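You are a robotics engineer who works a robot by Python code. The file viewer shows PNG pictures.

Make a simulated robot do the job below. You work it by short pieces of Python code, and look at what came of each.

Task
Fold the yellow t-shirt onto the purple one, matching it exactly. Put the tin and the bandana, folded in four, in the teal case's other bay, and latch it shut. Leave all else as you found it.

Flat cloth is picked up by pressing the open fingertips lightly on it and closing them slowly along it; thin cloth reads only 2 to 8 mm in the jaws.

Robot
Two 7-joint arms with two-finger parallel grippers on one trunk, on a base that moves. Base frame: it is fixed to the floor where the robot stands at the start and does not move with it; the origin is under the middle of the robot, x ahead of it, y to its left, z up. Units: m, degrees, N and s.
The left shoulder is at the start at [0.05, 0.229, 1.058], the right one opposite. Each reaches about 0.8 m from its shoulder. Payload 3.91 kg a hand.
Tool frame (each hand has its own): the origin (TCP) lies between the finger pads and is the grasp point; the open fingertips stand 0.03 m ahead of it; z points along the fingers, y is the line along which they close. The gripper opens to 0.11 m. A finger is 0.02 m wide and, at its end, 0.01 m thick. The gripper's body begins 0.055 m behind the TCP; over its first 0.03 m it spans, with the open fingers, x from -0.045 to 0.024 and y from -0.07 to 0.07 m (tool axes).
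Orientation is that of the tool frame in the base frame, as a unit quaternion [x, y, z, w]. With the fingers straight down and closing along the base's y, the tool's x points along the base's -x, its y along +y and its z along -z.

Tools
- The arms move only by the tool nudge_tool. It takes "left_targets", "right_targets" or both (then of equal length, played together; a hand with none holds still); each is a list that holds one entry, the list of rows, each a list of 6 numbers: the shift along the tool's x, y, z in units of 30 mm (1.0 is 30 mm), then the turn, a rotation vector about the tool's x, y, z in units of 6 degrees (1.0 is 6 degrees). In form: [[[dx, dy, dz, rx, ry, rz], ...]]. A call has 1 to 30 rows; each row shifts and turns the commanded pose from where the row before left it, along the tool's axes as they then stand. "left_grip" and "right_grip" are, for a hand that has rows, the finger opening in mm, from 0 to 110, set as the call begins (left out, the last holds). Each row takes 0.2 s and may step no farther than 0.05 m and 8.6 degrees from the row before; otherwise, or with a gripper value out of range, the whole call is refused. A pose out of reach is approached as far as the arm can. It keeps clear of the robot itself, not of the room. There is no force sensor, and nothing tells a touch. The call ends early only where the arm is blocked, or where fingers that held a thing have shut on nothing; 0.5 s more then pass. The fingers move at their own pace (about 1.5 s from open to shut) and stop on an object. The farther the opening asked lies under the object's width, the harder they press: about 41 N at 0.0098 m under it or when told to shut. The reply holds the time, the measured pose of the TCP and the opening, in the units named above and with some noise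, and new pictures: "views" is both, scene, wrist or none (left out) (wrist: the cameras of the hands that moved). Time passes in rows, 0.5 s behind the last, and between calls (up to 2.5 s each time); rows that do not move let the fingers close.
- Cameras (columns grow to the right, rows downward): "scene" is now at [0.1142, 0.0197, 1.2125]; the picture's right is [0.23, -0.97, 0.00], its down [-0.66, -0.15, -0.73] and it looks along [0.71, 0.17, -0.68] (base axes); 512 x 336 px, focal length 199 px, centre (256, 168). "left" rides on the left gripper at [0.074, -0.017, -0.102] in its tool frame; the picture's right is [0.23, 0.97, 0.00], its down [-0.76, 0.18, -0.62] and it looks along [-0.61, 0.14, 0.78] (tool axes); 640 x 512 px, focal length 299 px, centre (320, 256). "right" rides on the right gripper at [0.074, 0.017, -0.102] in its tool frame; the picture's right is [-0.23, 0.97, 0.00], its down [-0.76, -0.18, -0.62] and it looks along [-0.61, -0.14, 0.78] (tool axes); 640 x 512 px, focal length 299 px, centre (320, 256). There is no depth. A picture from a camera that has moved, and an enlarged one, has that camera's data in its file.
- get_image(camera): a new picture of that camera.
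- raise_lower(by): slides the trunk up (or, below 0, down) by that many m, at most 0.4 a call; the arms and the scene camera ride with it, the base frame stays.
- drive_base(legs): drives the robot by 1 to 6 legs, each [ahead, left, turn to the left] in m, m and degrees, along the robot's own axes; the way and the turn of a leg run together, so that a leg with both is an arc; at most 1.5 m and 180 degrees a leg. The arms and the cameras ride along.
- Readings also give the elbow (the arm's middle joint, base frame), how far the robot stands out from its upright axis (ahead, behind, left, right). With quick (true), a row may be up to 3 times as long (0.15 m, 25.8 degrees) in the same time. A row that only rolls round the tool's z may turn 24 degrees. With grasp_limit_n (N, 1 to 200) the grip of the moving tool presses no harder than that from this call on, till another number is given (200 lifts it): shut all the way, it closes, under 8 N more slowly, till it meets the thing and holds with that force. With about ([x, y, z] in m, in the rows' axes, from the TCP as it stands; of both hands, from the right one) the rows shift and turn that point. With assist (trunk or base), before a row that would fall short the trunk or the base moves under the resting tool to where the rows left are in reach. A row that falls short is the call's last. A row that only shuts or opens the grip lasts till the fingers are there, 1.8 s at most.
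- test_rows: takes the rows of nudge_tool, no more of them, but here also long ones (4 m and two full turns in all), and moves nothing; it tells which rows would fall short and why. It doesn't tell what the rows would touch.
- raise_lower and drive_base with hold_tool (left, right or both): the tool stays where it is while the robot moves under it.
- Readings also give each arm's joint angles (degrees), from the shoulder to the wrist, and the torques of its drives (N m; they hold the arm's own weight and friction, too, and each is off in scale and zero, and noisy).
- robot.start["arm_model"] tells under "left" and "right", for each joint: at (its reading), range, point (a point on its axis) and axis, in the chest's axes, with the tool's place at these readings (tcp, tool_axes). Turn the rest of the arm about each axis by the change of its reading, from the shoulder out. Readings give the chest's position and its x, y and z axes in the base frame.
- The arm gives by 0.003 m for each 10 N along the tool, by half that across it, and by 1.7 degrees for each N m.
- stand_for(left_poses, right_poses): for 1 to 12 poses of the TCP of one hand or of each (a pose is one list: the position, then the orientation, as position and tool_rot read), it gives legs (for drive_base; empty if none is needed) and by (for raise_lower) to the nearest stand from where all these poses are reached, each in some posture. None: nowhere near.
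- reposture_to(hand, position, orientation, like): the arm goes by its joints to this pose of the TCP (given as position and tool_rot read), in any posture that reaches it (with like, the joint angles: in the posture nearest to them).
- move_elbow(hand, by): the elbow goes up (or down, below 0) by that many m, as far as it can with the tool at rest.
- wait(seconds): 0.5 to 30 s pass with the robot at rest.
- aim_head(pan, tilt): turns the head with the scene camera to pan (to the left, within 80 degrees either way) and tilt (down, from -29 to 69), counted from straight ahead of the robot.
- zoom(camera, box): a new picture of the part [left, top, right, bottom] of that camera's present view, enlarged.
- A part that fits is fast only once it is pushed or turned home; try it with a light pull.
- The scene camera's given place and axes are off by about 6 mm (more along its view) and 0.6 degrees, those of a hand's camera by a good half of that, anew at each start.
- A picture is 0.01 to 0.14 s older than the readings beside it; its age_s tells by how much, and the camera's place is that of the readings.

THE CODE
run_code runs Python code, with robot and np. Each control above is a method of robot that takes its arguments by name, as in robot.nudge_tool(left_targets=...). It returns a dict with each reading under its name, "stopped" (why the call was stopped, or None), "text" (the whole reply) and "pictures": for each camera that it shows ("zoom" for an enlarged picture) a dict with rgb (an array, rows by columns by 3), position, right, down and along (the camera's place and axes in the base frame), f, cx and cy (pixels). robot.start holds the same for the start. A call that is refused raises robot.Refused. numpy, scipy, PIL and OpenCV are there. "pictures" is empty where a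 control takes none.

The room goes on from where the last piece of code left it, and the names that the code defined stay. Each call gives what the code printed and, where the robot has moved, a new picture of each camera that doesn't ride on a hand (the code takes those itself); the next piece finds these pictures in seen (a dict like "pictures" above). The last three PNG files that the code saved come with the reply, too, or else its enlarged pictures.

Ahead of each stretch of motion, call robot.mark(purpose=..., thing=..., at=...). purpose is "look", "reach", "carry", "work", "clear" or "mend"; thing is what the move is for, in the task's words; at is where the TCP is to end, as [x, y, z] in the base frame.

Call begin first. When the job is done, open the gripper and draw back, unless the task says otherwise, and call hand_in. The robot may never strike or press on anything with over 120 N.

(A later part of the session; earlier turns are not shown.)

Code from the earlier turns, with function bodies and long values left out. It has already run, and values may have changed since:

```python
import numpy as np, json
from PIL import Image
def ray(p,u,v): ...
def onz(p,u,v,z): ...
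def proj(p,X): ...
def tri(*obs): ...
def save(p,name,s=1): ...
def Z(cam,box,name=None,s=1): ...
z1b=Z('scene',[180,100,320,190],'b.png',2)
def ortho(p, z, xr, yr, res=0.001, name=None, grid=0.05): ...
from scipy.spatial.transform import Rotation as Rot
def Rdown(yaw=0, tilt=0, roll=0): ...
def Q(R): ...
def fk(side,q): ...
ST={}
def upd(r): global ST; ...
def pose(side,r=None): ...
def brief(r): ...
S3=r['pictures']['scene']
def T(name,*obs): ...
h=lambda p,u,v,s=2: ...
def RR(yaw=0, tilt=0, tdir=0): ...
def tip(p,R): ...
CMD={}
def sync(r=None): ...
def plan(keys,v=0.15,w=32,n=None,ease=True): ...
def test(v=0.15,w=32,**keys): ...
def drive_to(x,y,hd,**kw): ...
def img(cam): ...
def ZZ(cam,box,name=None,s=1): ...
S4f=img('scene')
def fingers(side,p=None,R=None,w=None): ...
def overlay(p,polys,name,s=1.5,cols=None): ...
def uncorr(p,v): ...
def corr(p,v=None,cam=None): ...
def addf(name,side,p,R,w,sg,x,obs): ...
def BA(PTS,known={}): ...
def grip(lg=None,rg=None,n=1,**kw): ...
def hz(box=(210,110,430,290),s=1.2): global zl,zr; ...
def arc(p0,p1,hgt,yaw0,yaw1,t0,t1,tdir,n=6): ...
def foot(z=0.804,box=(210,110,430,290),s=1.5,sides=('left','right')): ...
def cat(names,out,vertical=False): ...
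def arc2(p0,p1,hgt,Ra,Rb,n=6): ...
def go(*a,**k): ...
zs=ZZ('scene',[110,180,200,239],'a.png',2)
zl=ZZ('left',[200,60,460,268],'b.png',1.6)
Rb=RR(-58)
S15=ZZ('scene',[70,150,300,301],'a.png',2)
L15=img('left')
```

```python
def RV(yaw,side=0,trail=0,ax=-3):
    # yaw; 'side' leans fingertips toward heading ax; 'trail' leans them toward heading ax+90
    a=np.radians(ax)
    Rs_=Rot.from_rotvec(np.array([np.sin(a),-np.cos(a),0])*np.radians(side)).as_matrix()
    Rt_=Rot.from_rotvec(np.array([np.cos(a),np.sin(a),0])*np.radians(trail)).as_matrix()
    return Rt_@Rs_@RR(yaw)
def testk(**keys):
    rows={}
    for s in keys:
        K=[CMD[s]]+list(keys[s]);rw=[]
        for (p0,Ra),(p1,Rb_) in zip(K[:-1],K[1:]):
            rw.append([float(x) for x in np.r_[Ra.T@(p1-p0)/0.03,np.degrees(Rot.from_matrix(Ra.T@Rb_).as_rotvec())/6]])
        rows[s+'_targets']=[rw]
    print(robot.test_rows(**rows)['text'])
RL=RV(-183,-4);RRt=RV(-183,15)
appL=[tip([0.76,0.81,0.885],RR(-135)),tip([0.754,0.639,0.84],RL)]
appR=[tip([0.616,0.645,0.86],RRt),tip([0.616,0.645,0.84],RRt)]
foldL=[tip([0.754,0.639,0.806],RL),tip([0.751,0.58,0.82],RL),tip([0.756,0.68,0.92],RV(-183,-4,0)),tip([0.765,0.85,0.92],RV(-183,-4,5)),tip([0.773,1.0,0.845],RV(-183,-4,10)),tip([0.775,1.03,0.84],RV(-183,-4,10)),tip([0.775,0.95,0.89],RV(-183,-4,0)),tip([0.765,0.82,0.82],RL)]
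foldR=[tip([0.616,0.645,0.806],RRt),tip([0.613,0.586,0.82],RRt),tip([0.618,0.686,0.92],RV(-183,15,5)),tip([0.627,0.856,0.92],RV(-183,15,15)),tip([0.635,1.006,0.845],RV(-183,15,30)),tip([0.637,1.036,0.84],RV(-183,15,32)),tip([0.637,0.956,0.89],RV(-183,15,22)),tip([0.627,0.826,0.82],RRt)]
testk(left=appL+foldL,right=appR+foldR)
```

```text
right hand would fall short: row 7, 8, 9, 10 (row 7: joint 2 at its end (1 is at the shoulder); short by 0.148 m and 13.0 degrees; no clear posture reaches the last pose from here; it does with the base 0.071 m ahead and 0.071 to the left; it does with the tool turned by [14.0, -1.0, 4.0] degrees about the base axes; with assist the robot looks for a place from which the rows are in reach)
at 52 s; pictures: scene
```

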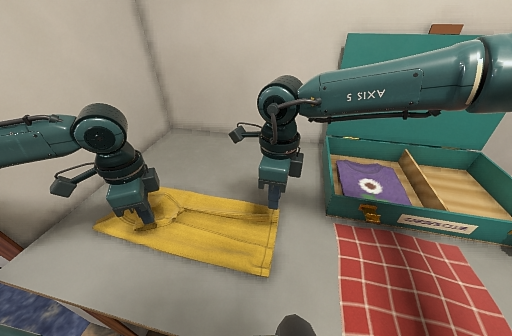

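```python
def basepose():
    c=np.array(ST['chest position']);ax=np.array(ST['chest axes']);return c[0],c[1],np.degrees(np.arctan2(ax[0][1],ax[0][0])),c[2]
def xf(keys,base):
    x0,y0,h0,z0=basepose();x,y,hd=base[:3];dz=base[3] if len(base)>3 else 0
    M=Rot.from_euler('z',h0-hd,degrees=True).as_matrix()
    return [(M@(p-np.array([x,y,dz]))+np.array([x0,y0,0]),M@R) for p,R in keys]
def elbow(side,pR,base,elev=10):
    x,y,hd=base[:3];M=Rot.from_euler('z',hd,degrees=True).as_matrix();sg=1 if side=='left' else -1
    S=np.array([x,y,1.058+(base[3] if len(base)>3 else 0)])+M@np.array([0.05,0.229*sg,0]);Wp=pR[0]-0.19*pR[1][:,2]
    d=Wp-S;D=np.linalg.norm(d);u=d/D;a=(0.311**2-0.3007**2+D*D)/(2*D);hh=np.sqrt(max(0,0.311**2-a*a))
    o=np.cross([0,0,1],u)*sg;o/=np.linalg.norm(o);up=np.cross(u,o)*sg
    return S,S+a*u+hh*(np.cos(np.radians(elev))*o+np.sin(np.radians(elev))*up),Wp,D
def segd(a,b,c,d):
    s=np.linspace(0,1,25)[:,None];A=a+(b-a)*s;B=c+(d-c)*s
    return np.linalg.norm(A[:,None]-B[None],axis=2).min()
def report(Ls,Rs_,base):
    for a,b in zip(Ls,Rs_):
        S,E,Wl,D=elbow('left',a,base);S2_,E2,Wr,D2=elbow('right',b,base,25)
        print('  Lelb',np.round(E,3),'D %.3f %.3f'%(D,D2),'gap %.3f'%min(segd(E,Wl,E2,Wr),segd(E,Wl,Wr,b[0]-0.06*b[1][:,2])))
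for base in[(0.28,0.66,12),(0.28,0.65,15),(0.29,0.68,8)]:
    print(base);testk(left=xf(appL+foldL,base),right=xf(appR+foldR,base));report(foldL,foldR,base)
```

```text
(0.28, 0.66, 12)
every row is in reach
  Lelb [0.592 0.878 1.064] D 0.552 0.275 gap 0.165
  Lelb [0.582 0.815 1.066] D 0.579 0.231 gap 0.160
  Lelb [0.585 0.914 1.124] D 0.541 0.299 gap 0.166
  Lelb [0.553 1.028 1.128] D 0.509 0.411 gap 0.152
  Lelb [0.518 1.094 1.089] D 0.509 0.498 gap 0.149
  Lelb [0.511 1.103 1.086] D 0.516 0.521 gap 0.145
  Lelb [0.522 1.084 1.113] D 0.515 0.478 gap 0.153
  Lelb [0.563 1.024 1.078] D 0.505 0.430 gap 0.140
(0.28, 0.65, 15)
left hand would fall short: row 4 (row 4: joint 2 at its end (1 is at the shoulder); short by 0.01 m and 0.0 degrees; the last pose is in reach with the trunk moved by -0.05 m; with assist the robot looks for a place from which the rows are in reach)
  Lelb [0.58  0.868 1.063] D 0.558 0.271 gap 0.158
  Lelb [0.57  0.805 1.064] D 0.584 0.225 gap 0.153
  Lelb [0.573 0.904 1.123] D 0.549 0.296 gap 0.159
  Lelb [0.543 1.015 1.127] D 0.519 0.410 gap 0.144
  Lelb [0.51  1.078 1.087] D 0.523 0.498 gap 0.140
  Lelb [0.504 1.086 1.084] D 0.530 0.521 gap 0.136
  Lelb [0.514 1.068 1.111] D 0.528 0.477 gap 0.144
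  Lelb [0.552 1.011 1.077] D 0.516 0.429 gap 0.131
(0.29, 0.68, 8)
every row is in reach
  Lelb [0.618 0.895 1.066] D 0.539 0.268 gap 0.177
  Lelb [0.608 0.833 1.068] D 0.568 0.227 gap 0.173
  Lelb [0.61  0.933 1.126] D 0.526 0.292 gap 0.178
  Lelb [0.576 1.052 1.131] D 0.486 0.401 gap 0.166
  Lelb [0.535 1.123 1.092] D 0.481 0.487 gap 0.164
  Lelb [0.526 1.133 1.089] D 0.487 0.510 gap 0.160
  Lelb [0.539 1.114 1.116] D 0.487 0.467 gap 0.169
  Lelb [0.588 1.047 1.081] D 0.482 0.420 gap 0.156
at 52 s; pictures: scene
```

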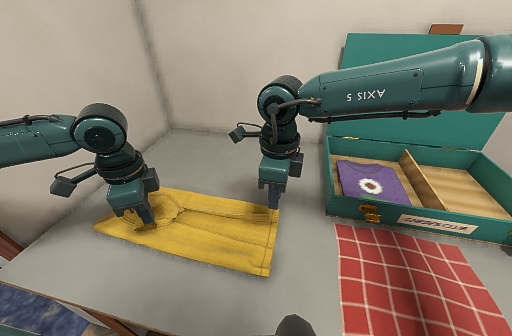

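```python
def hline(p,u,v):
    o,d=ray(p,u,v);return o[:2],d[:2]/np.linalg.norm(d[:2])
def vx(*obs):
    A=np.zeros((2,2));b=np.zeros(2)
    for o in obs:
        o_,d=hline(*o);M=np.eye(2)-np.outer(d,d);A+=M;b+=M@o_
    return np.linalg.solve(A,b)
print('trim right edge',vx(h(corr(z1b),170,420),(corr(S4f),125,260),h(corr(S3),190,590)))
print('trim left edge',vx(h(corr(z1b),112,400),(corr(S4f),113,267),h(corr(S3),150,597)))
print('table corner',onz(corr(S4f),60,225,0.8),onz(corr(z1b),68/2,233/2,0.8))
robot.mark(purpose='reach',thing='hem of the yellow t-shirt',at=[0.754,0.639,0.838])
drive_to(0.28,0.655,12)
appL=[tip([0.72,0.90,0.89],RR(-110)),tip([0.77,0.76,0.88],RR(-155)),tip([0.754,0.639,0.84],RL)]
appR=[tip([0.63,0.66,0.875],RV(-145,8)),tip([0.616,0.645,0.85],RRt),tip([0.616,0.645,0.84],RRt)]
test(left=appL,right=appR)
testk(left=appL+foldL,right=appR+foldR);report(foldL,foldR,basepose()[:3])
```

```text
trim right edge [0.6338892  1.31118066]
trim left edge [0.58566185 1.32504324]
table corner [0.50420263 1.16832894 0.8       ] [0.49976048 1.16630178 0.8       ]
t 53.8 stopped None base [0.2838, 0.6513, 11.9] chest [0.2794, 0.654, 1.0584]
  left [0.5605 1.0105 0.8891] z [-0.001  0.003 -1.   ] y [0.727 0.686 0.001] w 0.0 elb [0.324, 1.1959, 1.077] q [101.8, 73.6, -98.6, 127.7, 94.1, -90.2, -4.6]
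  right [0.6849 0.7676 0.925 ] z [ 0.    -0.006 -1.   ] y [ 0.991  0.137 -0.   ] w 0.022 elb [0.6579, 0.477, 1.1828] q [115.0, 7.6, -109.1, 91.5, -64.8, 75.5, -9.6]
22 every row is in reach
every row is in reach
  Lelb [0.592 0.878 1.065] D 0.550 0.280 gap 0.165
  Lelb [0.584 0.816 1.067] D 0.576 0.235 gap 0.161
  Lelb [0.584 0.914 1.124] D 0.539 0.304 gap 0.165
  Lelb [0.551 1.026 1.128] D 0.508 0.417 gap 0.151
  Lelb [0.516 1.09  1.089] D 0.510 0.504 gap 0.147
  Lelb [0.509 1.098 1.085] D 0.518 0.527 gap 0.143
  Lelb [0.52  1.08  1.113] D 0.515 0.484 gap 0.151
  Lelb [0.561 1.022 1.079] D 0.504 0.435 gap 0.138
at 54 s; pictures: scene
```

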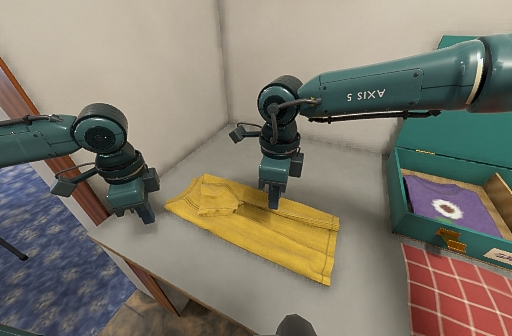

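```python
S16=ZZ('scene',[150,160,350,291]);ortho(S16,0.807,(0.52,0.90),(0.58,1.12),0.0005,'c.png',0.02)
r=go(left=appL,right=appR,lg=36,rg=36,v=0.17,w=38)
def foot(z=0.804,box=(210,110,430,290),s=1.5,sides=('left','right')):
    for sd,n in zip(sides,('a.png','b.png')):
        zz=ZZ(sd,box);F=fingers(sd);dz=z-np.mean([X[2] for f in F for X in f]); G=[[X+[0,0,dz] for X in f] for f in F]
        overlay(zz,G,n,s,['blue','blue']); globals()['z'+sd[0]]=zz
foot(0.809)
```

```text
left tip [0.7549 0.6399 0.8401] err mm [0.8 0.8 0.1] deg [ 0.1 -0.1 -0.1] w 0.0361 elb [0.591, 0.881, 1.0691] 
   q [92.2, -9.7, -93.1, 59.8, 96.7, -90.4, -125.7] tau [12.88, 0.67, 5.5, -0.65, 0.18, -0.04, 0.0]
right tip [0.6164 0.6451 0.8398] err mm [ 0.4 -0.  -0.2] deg [ 0.3 -0.1  0. ] w 0.0359 elb [0.6081, 0.4389, 1.2642] 
   q [134.5, 12.0, -129.6, 133.8, -86.6, 50.7, 124.0] tau [9.05, 1.9, 1.99, -1.94, 0.01, 0.2, -0.21]
t 58.2 chest [0.2796, 0.654, 1.058]
at 58 s; pictures: scene, c.png, a.png, b.png
```

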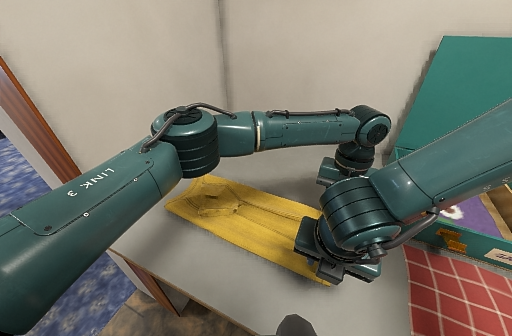

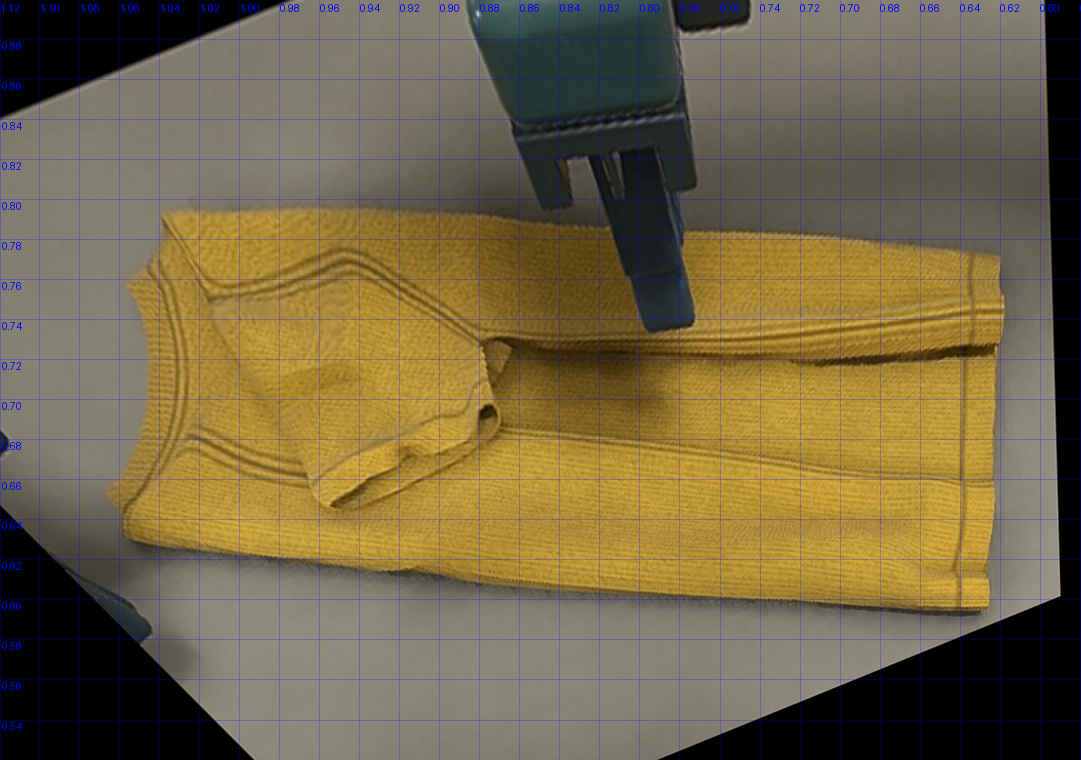

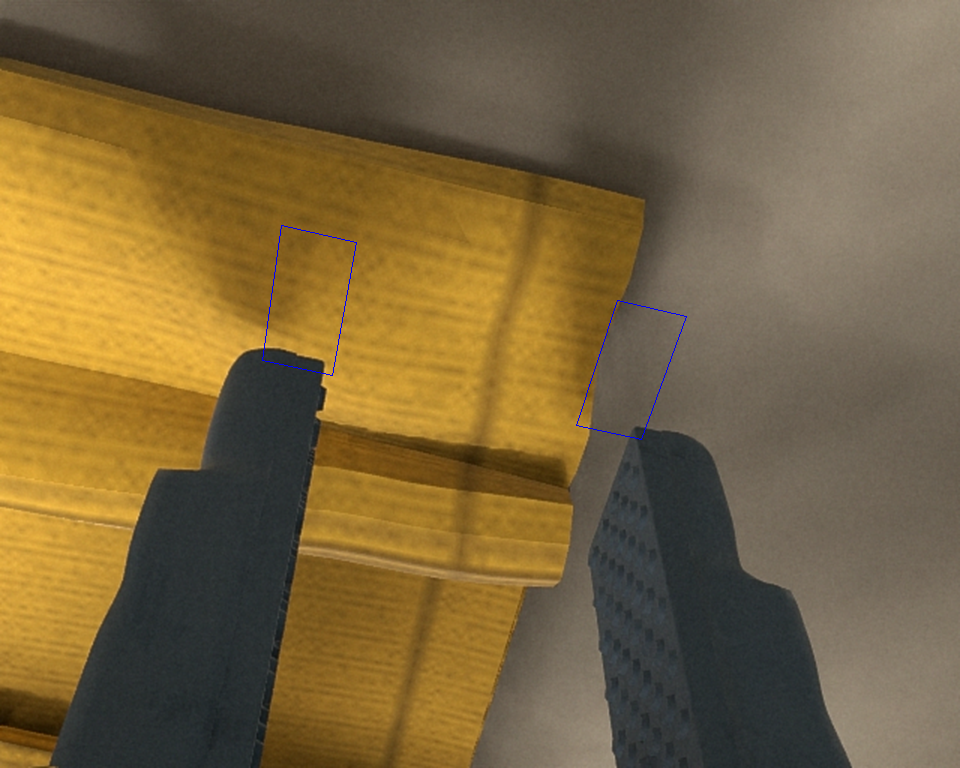

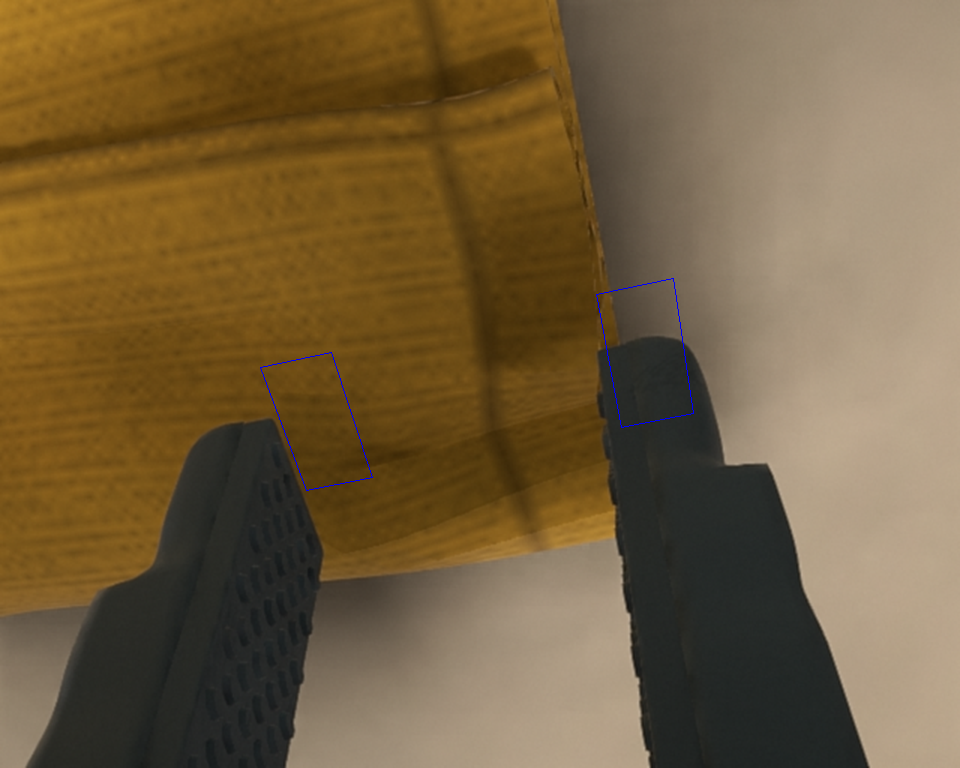

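```python
r=go(left=[tip([0.754,0.643,0.8045],RL)],right=[tip([0.619,0.648,0.807],RRt)],v=0.05)
```

```text
left tip [0.7553 0.6439 0.8067] err mm [1.2 0.8 2.2] deg [ 0.1 -0.2  0. ] w 0.0361 elb [0.592, 0.8831, 1.0491] 
   q [88.7, -9.2, -94.8, 59.9, 94.2, -87.7, -126.0] tau [10.99, 0.01, 4.63, -0.59, -0.19, 0.05, 0.03]
right tip [0.6187 0.6486 0.8076] err mm [-0.3  0.5  0.6] deg [ 0.3 -0.2  0. ] w 0.0359 elb [0.6241, 0.46, 1.244] 
   q [129.5, 8.6, -132.6, 132.4, -94.1, 48.9, 129.8] tau [8.44, 1.88, 1.29, -1.1, -0.15, -0.06, -0.17]
t 59.5 chest [0.279, 0.654, 1.0583]
at 59 s; pictures: scene
```

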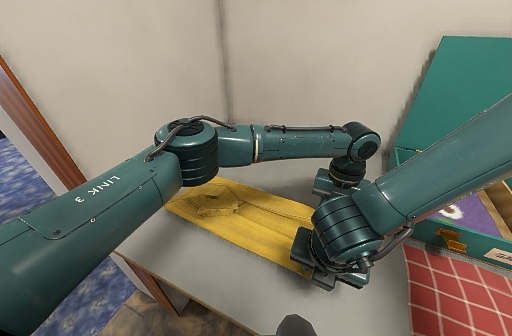

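```python
r=go(left=[tip([0.754,0.643,0.8038],RL)],right=[tip([0.619,0.648,0.8048],RRt)],n=1)
robot.mark(purpose='work',thing='fold the yellow t-shirt in half',at=[0.775,1.02,0.87])
r=grip(0,0,grasp_limit_n=7.5)
hz()
```

```text
left tip [0.7551 0.6438 0.8067] err mm [1.  0.7 2.9] deg [ 0.1 -0.2  0. ] w 0.0361 elb [0.592, 0.8831, 1.0491] 
   q [88.6, -9.2, -94.8, 59.9, 94.2, -87.7, -126.0] tau [10.47, 0.22, 4.46, -0.44, -0.15, 0.07, 0.02]
right tip [0.6188 0.6486 0.8072] err mm [-0.3  0.4  2.3] deg [ 0.4 -0.3  0. ] w 0.0359 elb [0.6241, 0.46, 1.244] 
   q [129.4, 8.6, -132.7, 132.5, -94.5, 48.8, 130.2] tau [6.54, 0.6, 0.54, -0.96, 0.02, -0.33, -0.19]
t 59.9 chest [0.2789, 0.6541, 1.0583]
left tip [0.7555 0.6449 0.8069] err mm [1.4 1.8 3.1] w 0.0037 tau [10.86, 0.05, 4.75, -0.41, 0.05, 0.12, 0.03]
right tip [0.6188 0.65   0.8073] err mm [-0.2  1.8  2.5] w 0.0055 tau [7.54, 1.0, 0.52, -0.99, 0.15, 0.05, -0.22]
t 62.5
at 63 s; pictures: scene, a.png, b.png
```

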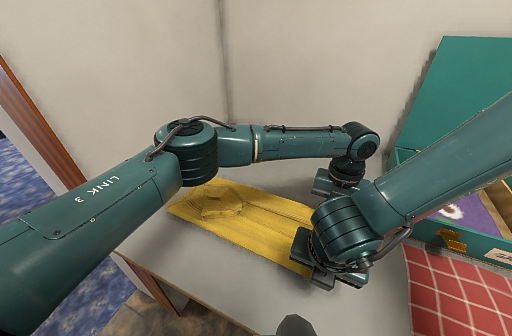

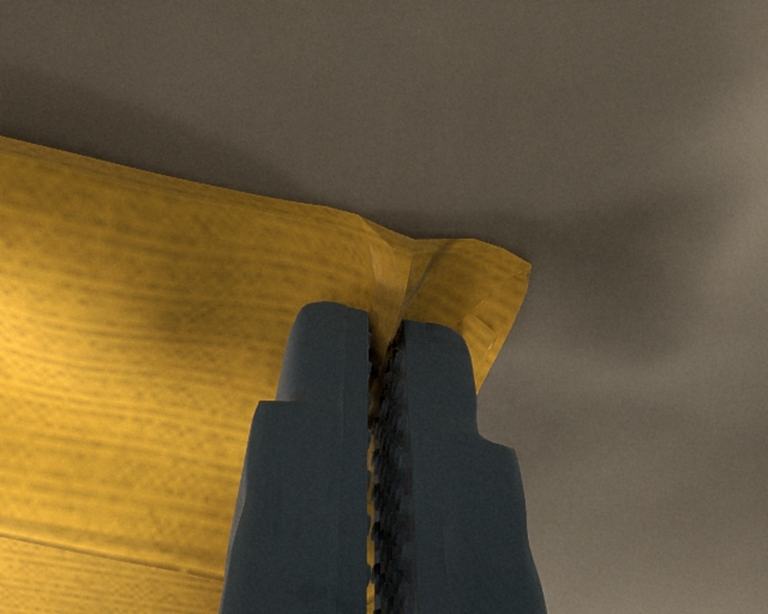

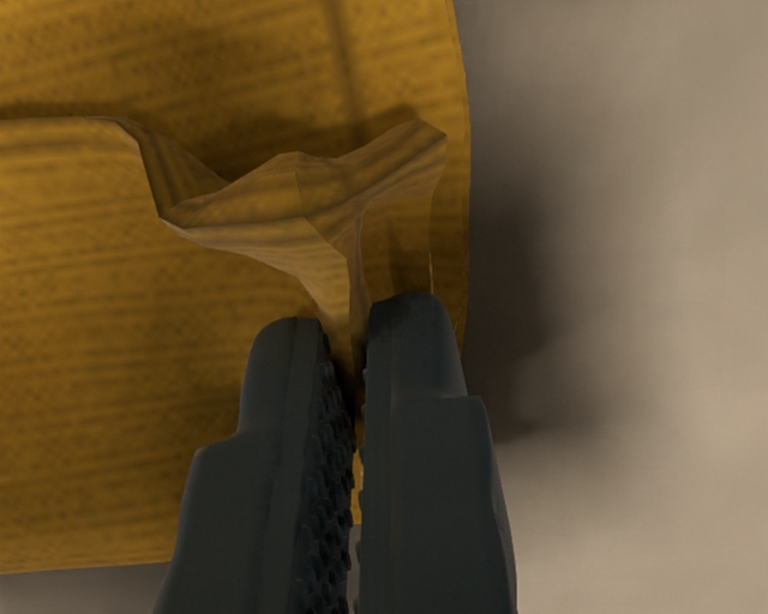

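```python
r=go(left=[tip([0.754,0.638,0.815],RL),tip([0.752,0.598,0.826],RL),tip([0.753,0.615,0.875],RL),tip([0.756,0.68,0.915],RL)],
     right=[tip([0.619,0.643,0.817],RRt),tip([0.616,0.603,0.828],RRt),tip([0.616,0.62,0.877],RRt),tip([0.618,0.685,0.917],RV(-183,15,3))],lg=0,rg=0,v=0.09,pre=2,grasp_limit_n=25)
S17=ZZ('scene',[150,160,350,291],'a.png',2);ortho(S17,0.807,(0.52,0.90),(0.58,1.12),0.0005,'b.png',0.02)
L17=img('left');R17=img('right');Image.fromarray(np.hstack([L17['rgb'],R17['rgb']])).save('c.png')
```

```text
left tip [0.7573 0.6814 0.916 ] err mm [1.4 1.4 1. ] deg [-0.1  0.2  0.3] w 0.0029 elb [0.5869, 0.9161, 1.1049] 
   q [98.6, -3.1, -87.9, 63.7, 100.5, -97.7, -127.0] tau [13.34, 0.88, 5.71, -1.15, 0.1, -0.19, -0.03]
right tip [0.6177 0.6856 0.9171] err mm [-0.4  0.6  0.1] deg [ 0.1 -0.1 -0.1] w 0.004 elb [0.6001, 0.416, 1.271] 
   q [136.4, 16.5, -115.5, 127.0, -73.0, 61.9, 114.5] tau [8.93, 2.38, 2.73, -3.48, -0.03, 0.1, -0.25]
t 65.7 chest [0.2796, 0.6541, 1.0583]
at 69 s; pictures: scene, a.png, b.png, c.png
```

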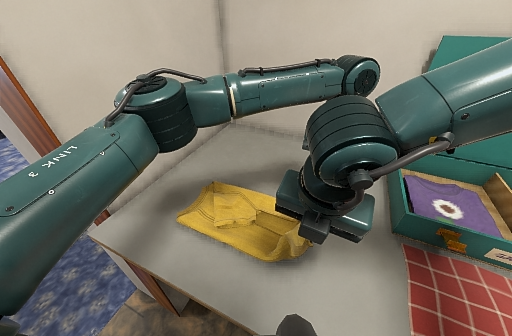

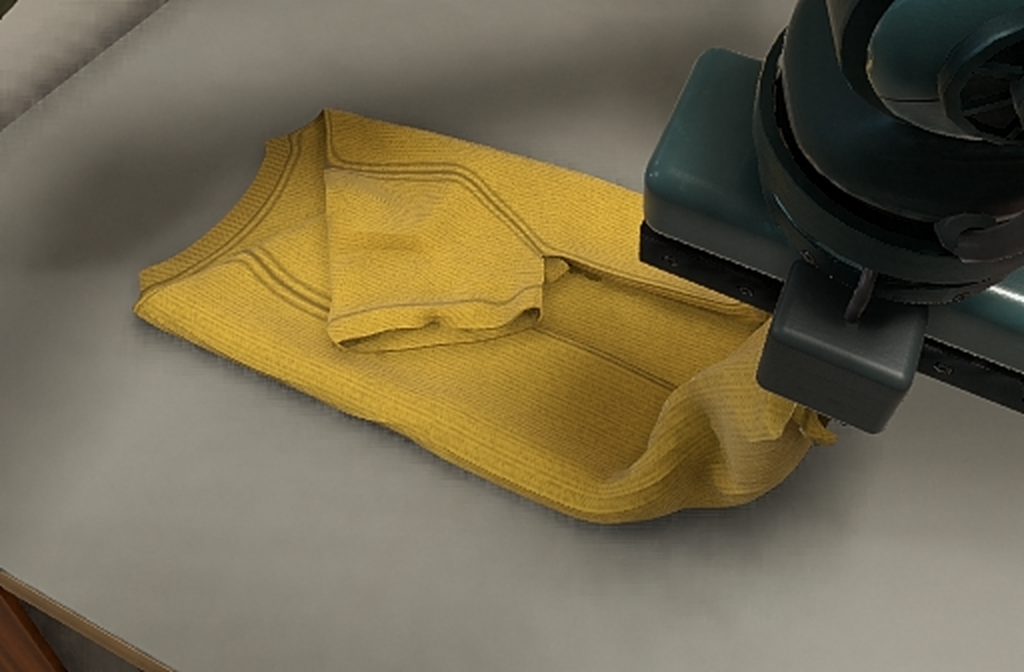

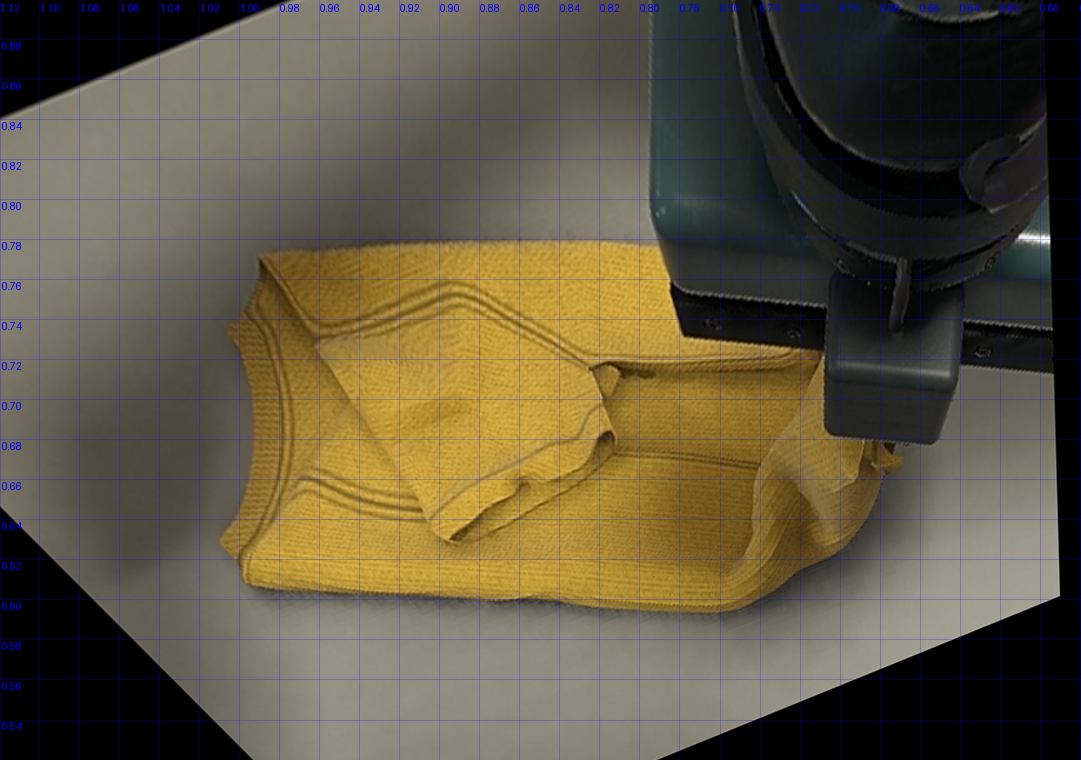

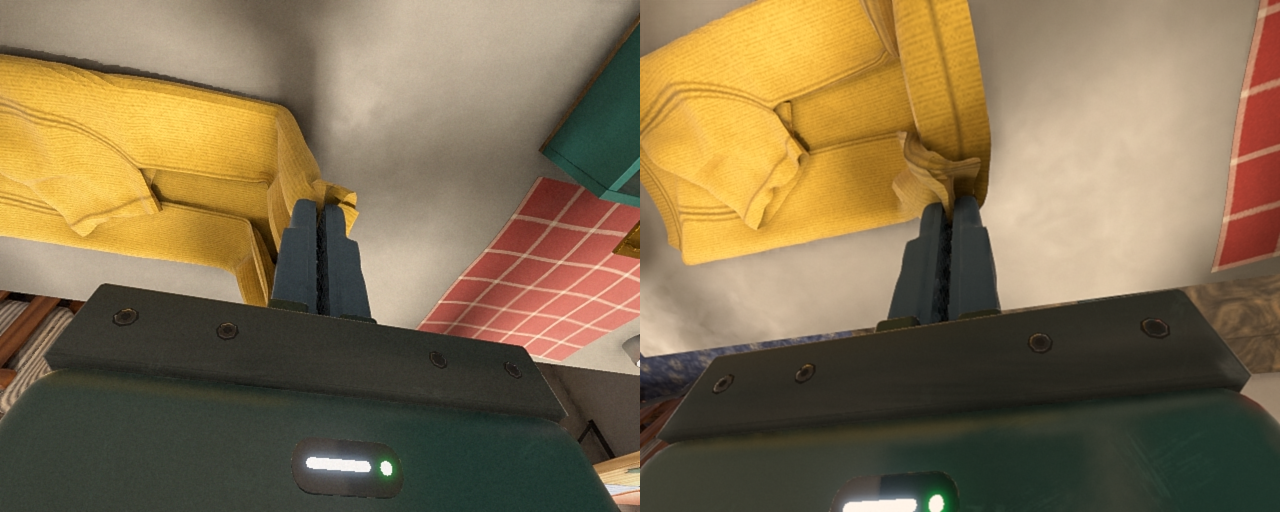

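```python
fL=[tip([0.757,0.80,0.935],RV(-181,-4,2,-1)),tip([0.758,0.92,0.905],RV(-181,-4,5,-1)),tip([0.759,0.995,0.848],RV(-181,-4,6,-1))]
fR=[tip([0.619,0.803,0.935],RV(-181,15,8,-1)),tip([0.620,0.922,0.905],RV(-181,15,16,-1)),tip([0.621,0.997,0.848],RV(-181,15,22,-1))]
ext=lambda k:[(k[-1][0]+[0,0.04,0],k[-1][1])]
testk(left=fL+ext(fL),right=fR+ext(fR));report(fL+ext(fL),fR+ext(fR),basepose()[:3])
```

```text
right hand would fall short: row 4 (row 4: joint 2 at its end (1 is at the shoulder); short by 0.027 m and 0.0 degrees; no clear posture reaches the last pose from here; it does with the base 0.071 m ahead and 0.071 to the left and the trunk moved by 0.15; it does with the tool turned by [14.0, -2.0, 4.0] degrees about the base axes; with assist the robot looks for a place from which the rows are in reach)
  Lelb [0.559 1.004 1.136] D 0.510 0.392 gap 0.155
  Lelb [0.525 1.071 1.122] D 0.496 0.466 gap 0.144
  Lelb [0.504 1.102 1.093] D 0.500 0.513 gap 0.142
  Lelb [0.492 1.114 1.092] D 0.508 0.551 gap 0.126
at 71 s; pictures: scene
```

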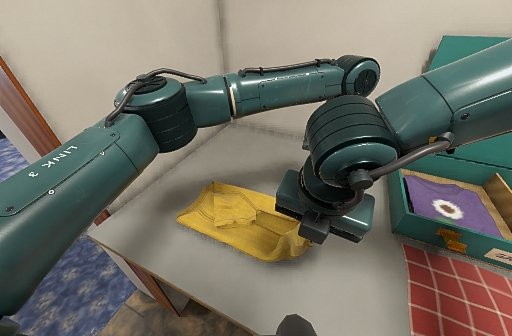

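```python
r=go(left=fL,right=fR,v=0.12)
S18=ZZ('scene',[130,140,330,271],'a.png',2)
L18=img('left');R18=img('right');Image.fromarray(np.hstack([L18['rgb'],R18['rgb']])).save('c.png')
ortho(S18,0.815,(0.55,0.83),(0.72,1.1),0.0006,'t1.png',0.02);ortho(L18,0.815,(0.55,0.83),(0.72,1.1),0.0006,'t2.png',0.02);cat(['t1.png','t2.png'],'b.png')
```

```text
left tip [0.7592 0.9959 0.8487] err mm [0.2 1.  0.7] deg [-0.1 -0.2  0.1] w 0.0029 elb [0.5029, 1.105, 1.073] 
   q [93.6, 35.9, -94.0, 77.9, 89.9, -94.9, -150.9] tau [13.0, -0.2, 6.47, -0.42, -0.08, -0.13, 0.04]
right tip [0.6211 0.9971 0.8483] err mm [0.2 0.  0.2] deg [ 0.1 -0.1  0.2] w 0.0037 elb [0.6079, 0.634, 1.131] 
   q [106.6, -23.5, -107.9, 73.4, -91.2, 56.2, 117.2] tau [11.27, 4.09, 4.0, -2.54, -0.17, -0.33, -0.23]
t 75.1 chest [0.2795, 0.6542, 1.0579]
at 75 s; pictures: scene, a.png, c.png, b.png
```

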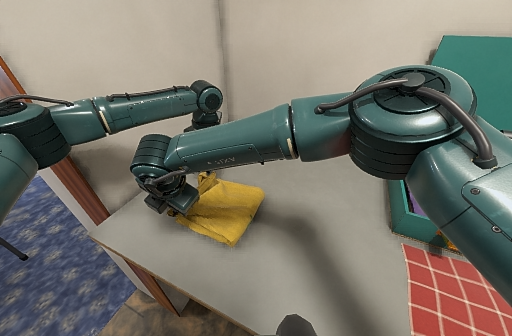

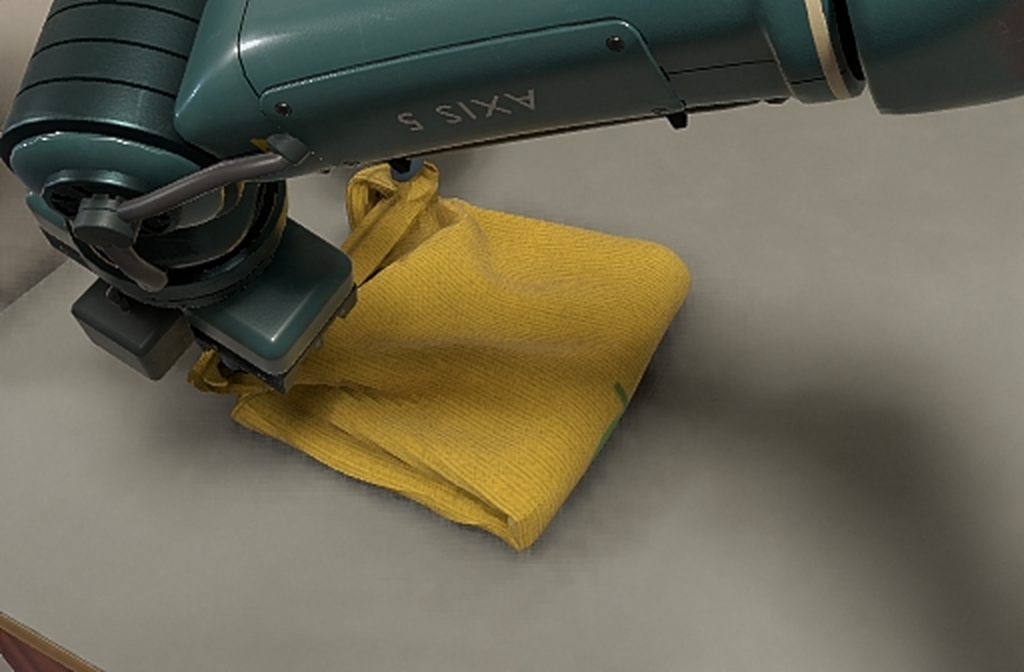

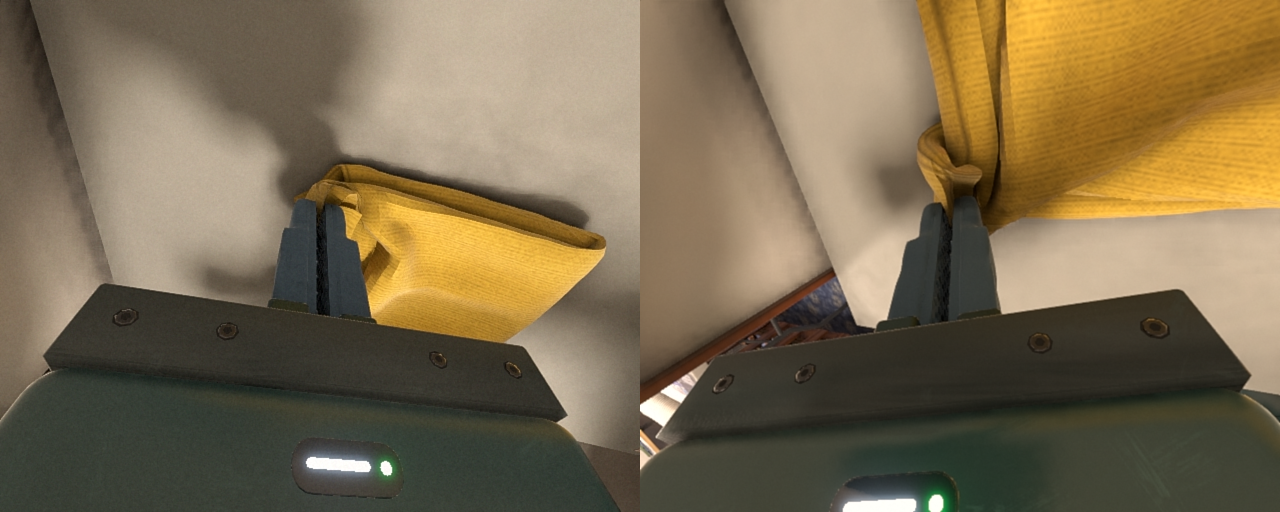

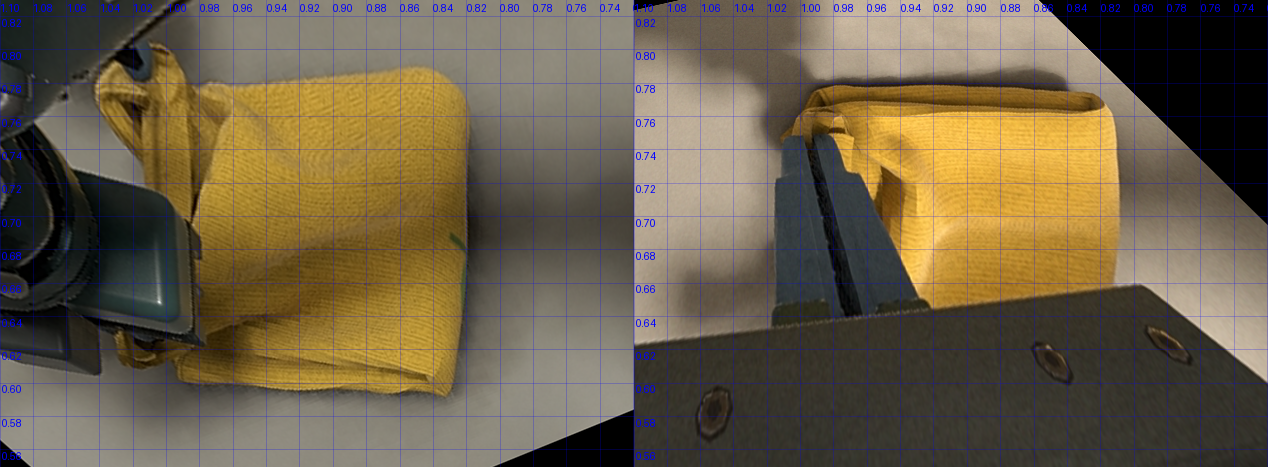

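```python
robot.mark(purpose='clear',thing='yellow t-shirt',at=[0.76,1.02,0.92])
r=grip(30,30)
cL=[tip([0.759,1.03,0.842],RV(-181,-4,14,-1)),tip([0.759,1.04,0.862],RV(-181,-4,16,-1)),tip([0.759,1.0,0.91],RV(-181,-4,8,-1))]
cR=[tip([0.621,1.03,0.845],RV(-181,15,33,-1)),tip([0.621,1.04,0.865],RV(-181,15,36,-1)),tip([0.621,1.0,0.912],RV(-181,15,26,-1))]
testk(left=cL,right=cR);report(cL,cR,basepose()[:3])
r=go(left=cL,right=cR,v=0.09)
S19=ZZ('scene',[130,140,330,271],'a.png',2)
L19=img('left');R19=img('right');Image.fromarray(np.hstack([L19['rgb'],R19['rgb']])).save('c.png')
ortho(S19,0.815,(0.55,0.83),(0.72,1.1),0.0006,'t1.png',0.02);ortho(R19,0.815,(0.55,0.83),(0.72,1.1),0.0006,'t2.png',0.02);cat(['t1.png','t2.png'],'b.png')
```

```text
left tip [0.7592 0.9952 0.8487] err mm [0.2 0.3 0.7] w 0.0299 tau [12.93, 0.44, 6.31, -0.39, -0.05, -0.15, 0.03]
right tip [0.6212 0.9971 0.8483] err mm [0.3 0.  0.2] w 0.0297 tau [10.78, 3.98, 3.82, -2.46, -0.24, -0.26, -0.22]
t 76.0
every row is in reach
  Lelb [0.503 1.104 1.087] D 0.500 0.511 gap 0.147
  Lelb [0.501 1.105 1.096] D 0.501 0.511 gap 0.144
  Lelb [0.502 1.098 1.123] D 0.504 0.505 gap 0.138
left tip [0.7588 1.0002 0.9108] err mm [-0.2  0.1  0.8] deg [ 0.2 -0.1  0.1] w 0.0299 elb [0.5041, 1.1001, 1.1042] 
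   q [100.4, 34.8, -93.7, 76.6, 92.4, -101.5, -151.6] tau [12.6, -0.59, 6.19, -1.14, -0.11, -0.17, -0.01]
right tip [0.6212 0.9999 0.9126] err mm [ 0.1 -0.2  0.6] deg [ 0.2 -0.3  0.2] w 0.0297 elb [0.618, 0.614, 1.1441] 
   q [108.2, -19.1, -98.0, 76.3, -94.3, 61.7, 116.9] tau [10.55, 3.43, 4.22, -2.59, -0.22, -0.3, -0.28]
t 78.7 chest [0.2794, 0.6545, 1.057]
at 79 s; pictures: scene, a.png, c.png, b.png
```

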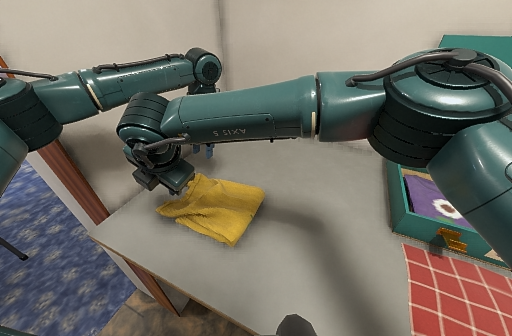

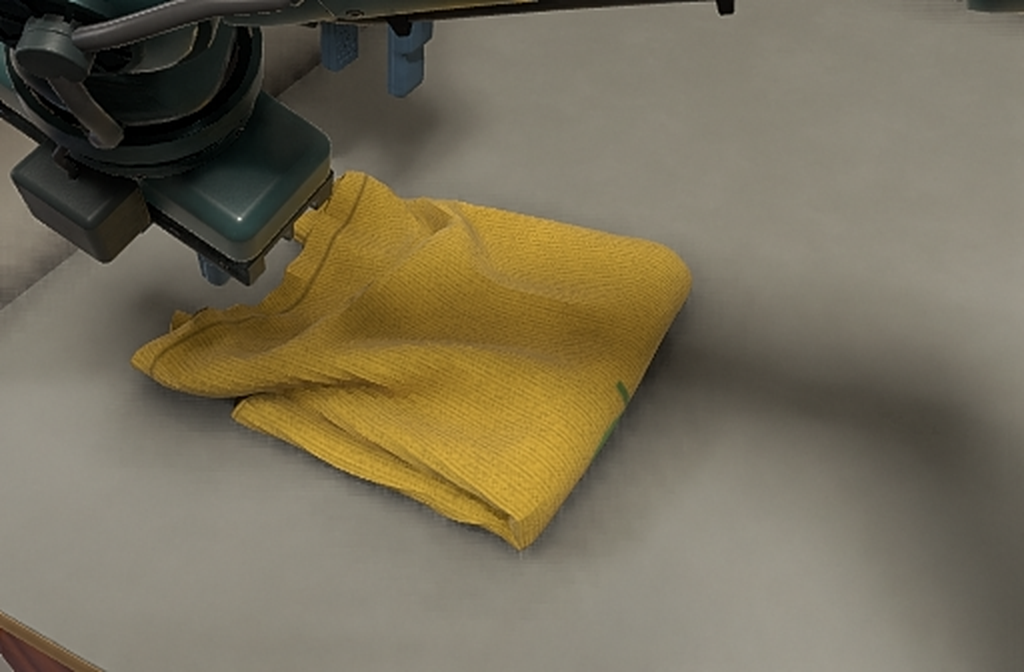

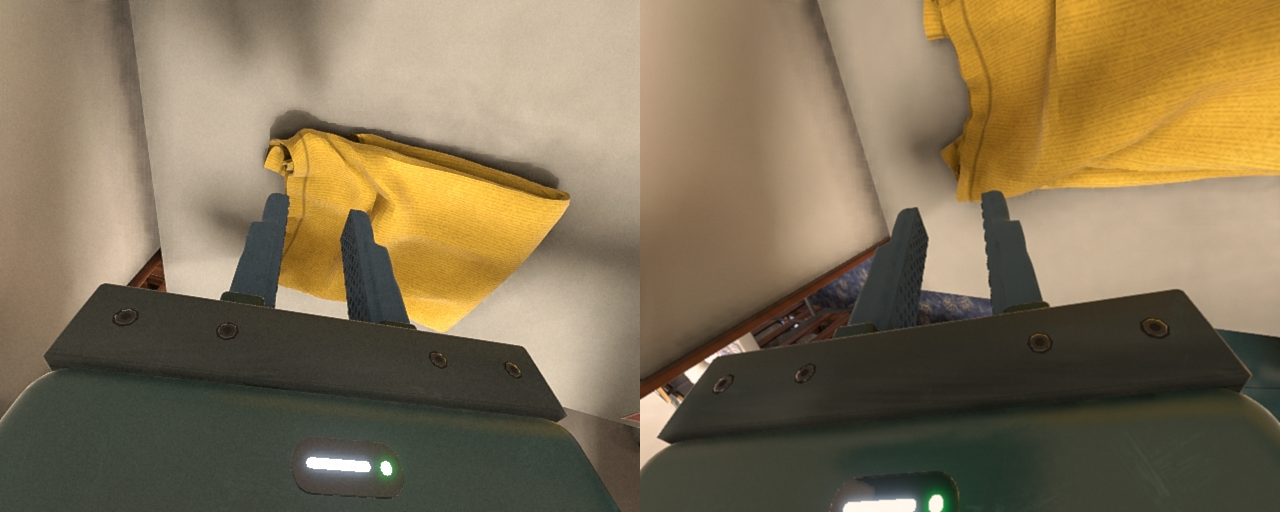

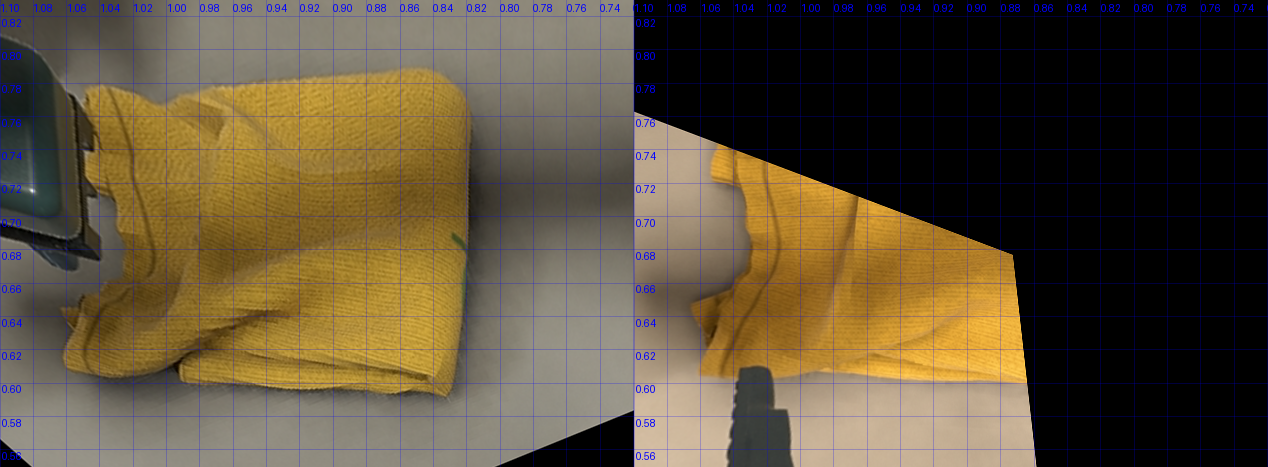

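```python
robot.mark(purpose='reach',thing='fold edge of the yellow t-shirt',at=[0.759,0.84,0.842])
RL=RV(-181,-4,0,-1);RRt=RV(-181,15,0,-1)
r=go(left=[tip([0.759,0.89,0.90],RV(-181,-4,3,-1)),tip([0.759,0.838,0.86],RL)],right=[tip([0.619,0.895,0.90],RV(-181,15,10,-1)),tip([0.618,0.843,0.86],RRt)],lg=40,rg=40,v=0.14)
foot(0.825)
S20=ZZ('scene',[170,160,300,260],'c.png',2)
```

```text
left tip [0.7599 0.8381 0.8607] err mm [0.8 0.1 0.7] deg [-0.  -0.1  0.1] w 0.0398 elb [0.5521, 1.04, 1.0742] 
   q [93.1, 20.9, -90.6, 78.9, 95.5, -93.8, -134.8] tau [13.33, 1.04, 6.57, -0.16, 0.06, 0.0, 0.01]
right tip [0.6186 0.8424 0.8599] err mm [ 0.6 -0.6 -0.1] deg [ 0.2 -0.1 -0.3] w 0.0398 elb [0.6419, 0.5659, 1.1569] 
   q [110.0, -9.0, -104.0, 94.5, -85.0, 78.0, 115.0] tau [11.34, 2.85, 4.15, -2.41, -0.07, 0.17, -0.18]
t 80.4 chest [0.2795, 0.6545, 1.0583]
at 80 s; pictures: scene, a.png, b.png, c.png
```

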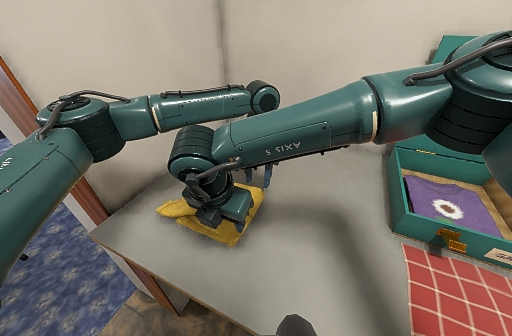

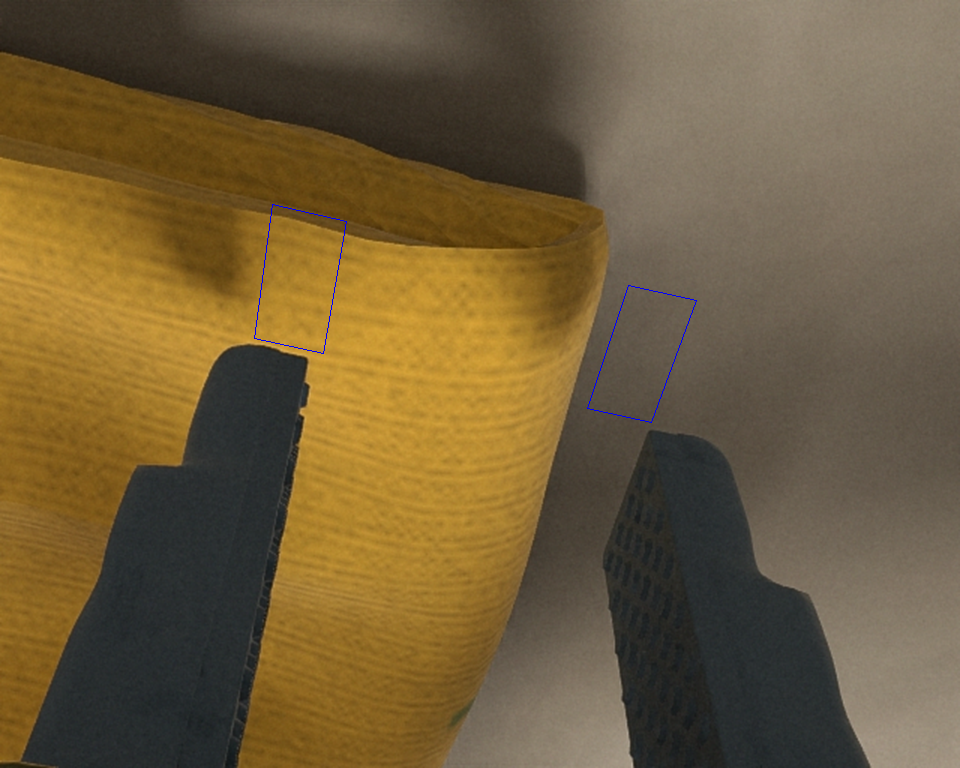

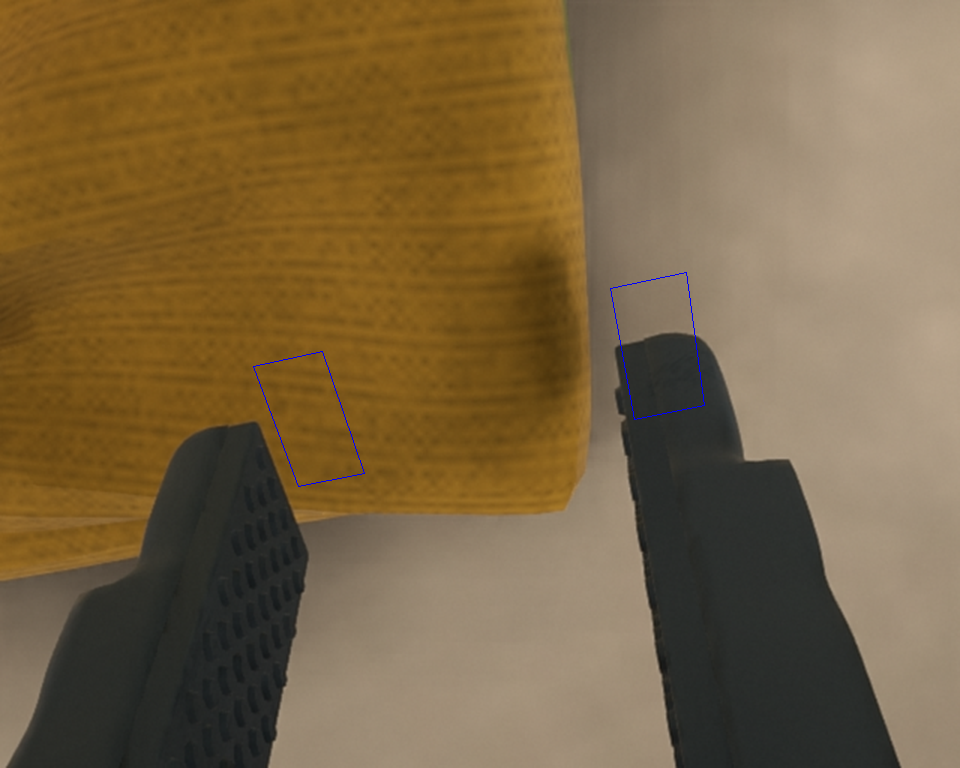

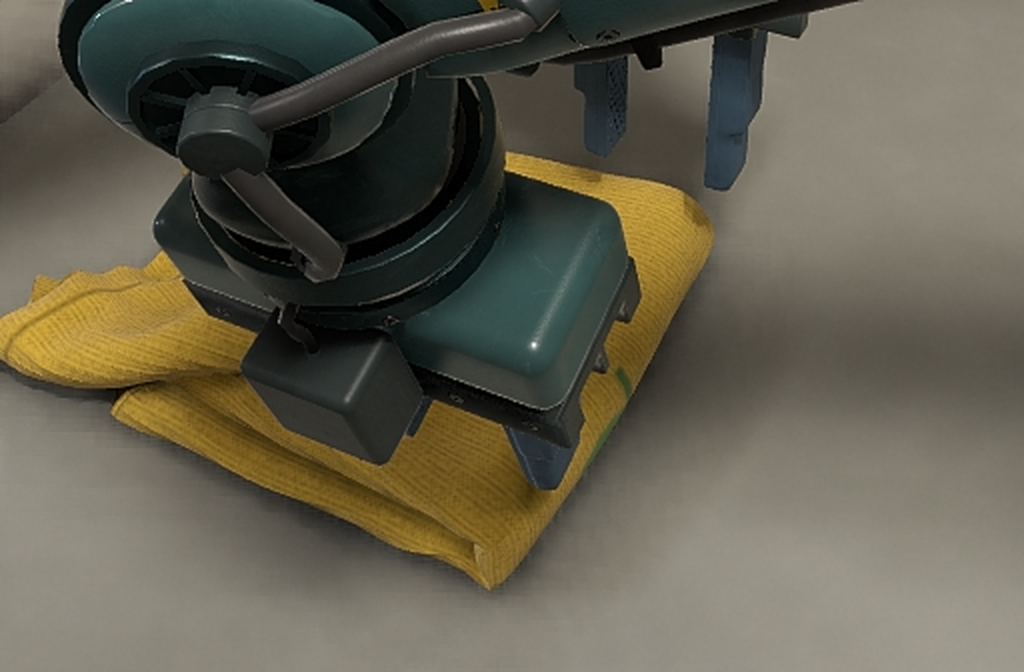

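```python
r=go(left=[tip([0.757,0.844,0.84],RL),tip([0.757,0.844,0.8105],RL)],right=[tip([0.618,0.850,0.84],RRt),tip([0.618,0.850,0.8115],RRt)],v=0.05)
hz()
```

```text
left tip [0.7584 0.8438 0.8134] err mm [ 1.3 -0.2  2.9] deg [-0.2 -0.1 -0. ] w 0.0398 elb [0.5498, 1.0439, 1.0529] 
   q [89.2, 21.8, -93.6, 79.3, 92.8, -88.8, -135.4] tau [11.48, 0.19, 5.74, -0.25, -0.04, 0.08, 0.0]
right tip [0.6178 0.8502 0.8129] err mm [-0.2  0.1  1.4] deg [ 0.3 -0.1 -0.3] w 0.0398 elb [0.6429, 0.5821, 1.132] 
   q [105.4, -12.0, -108.8, 92.4, -89.3, 74.2, 117.0] tau [9.61, 2.12, 3.38, -1.46, -0.13, -0.08, -0.18]
t 82.0 chest [0.2791, 0.654, 1.0586]
at 84 s; pictures: scene, a.png, b.png
```

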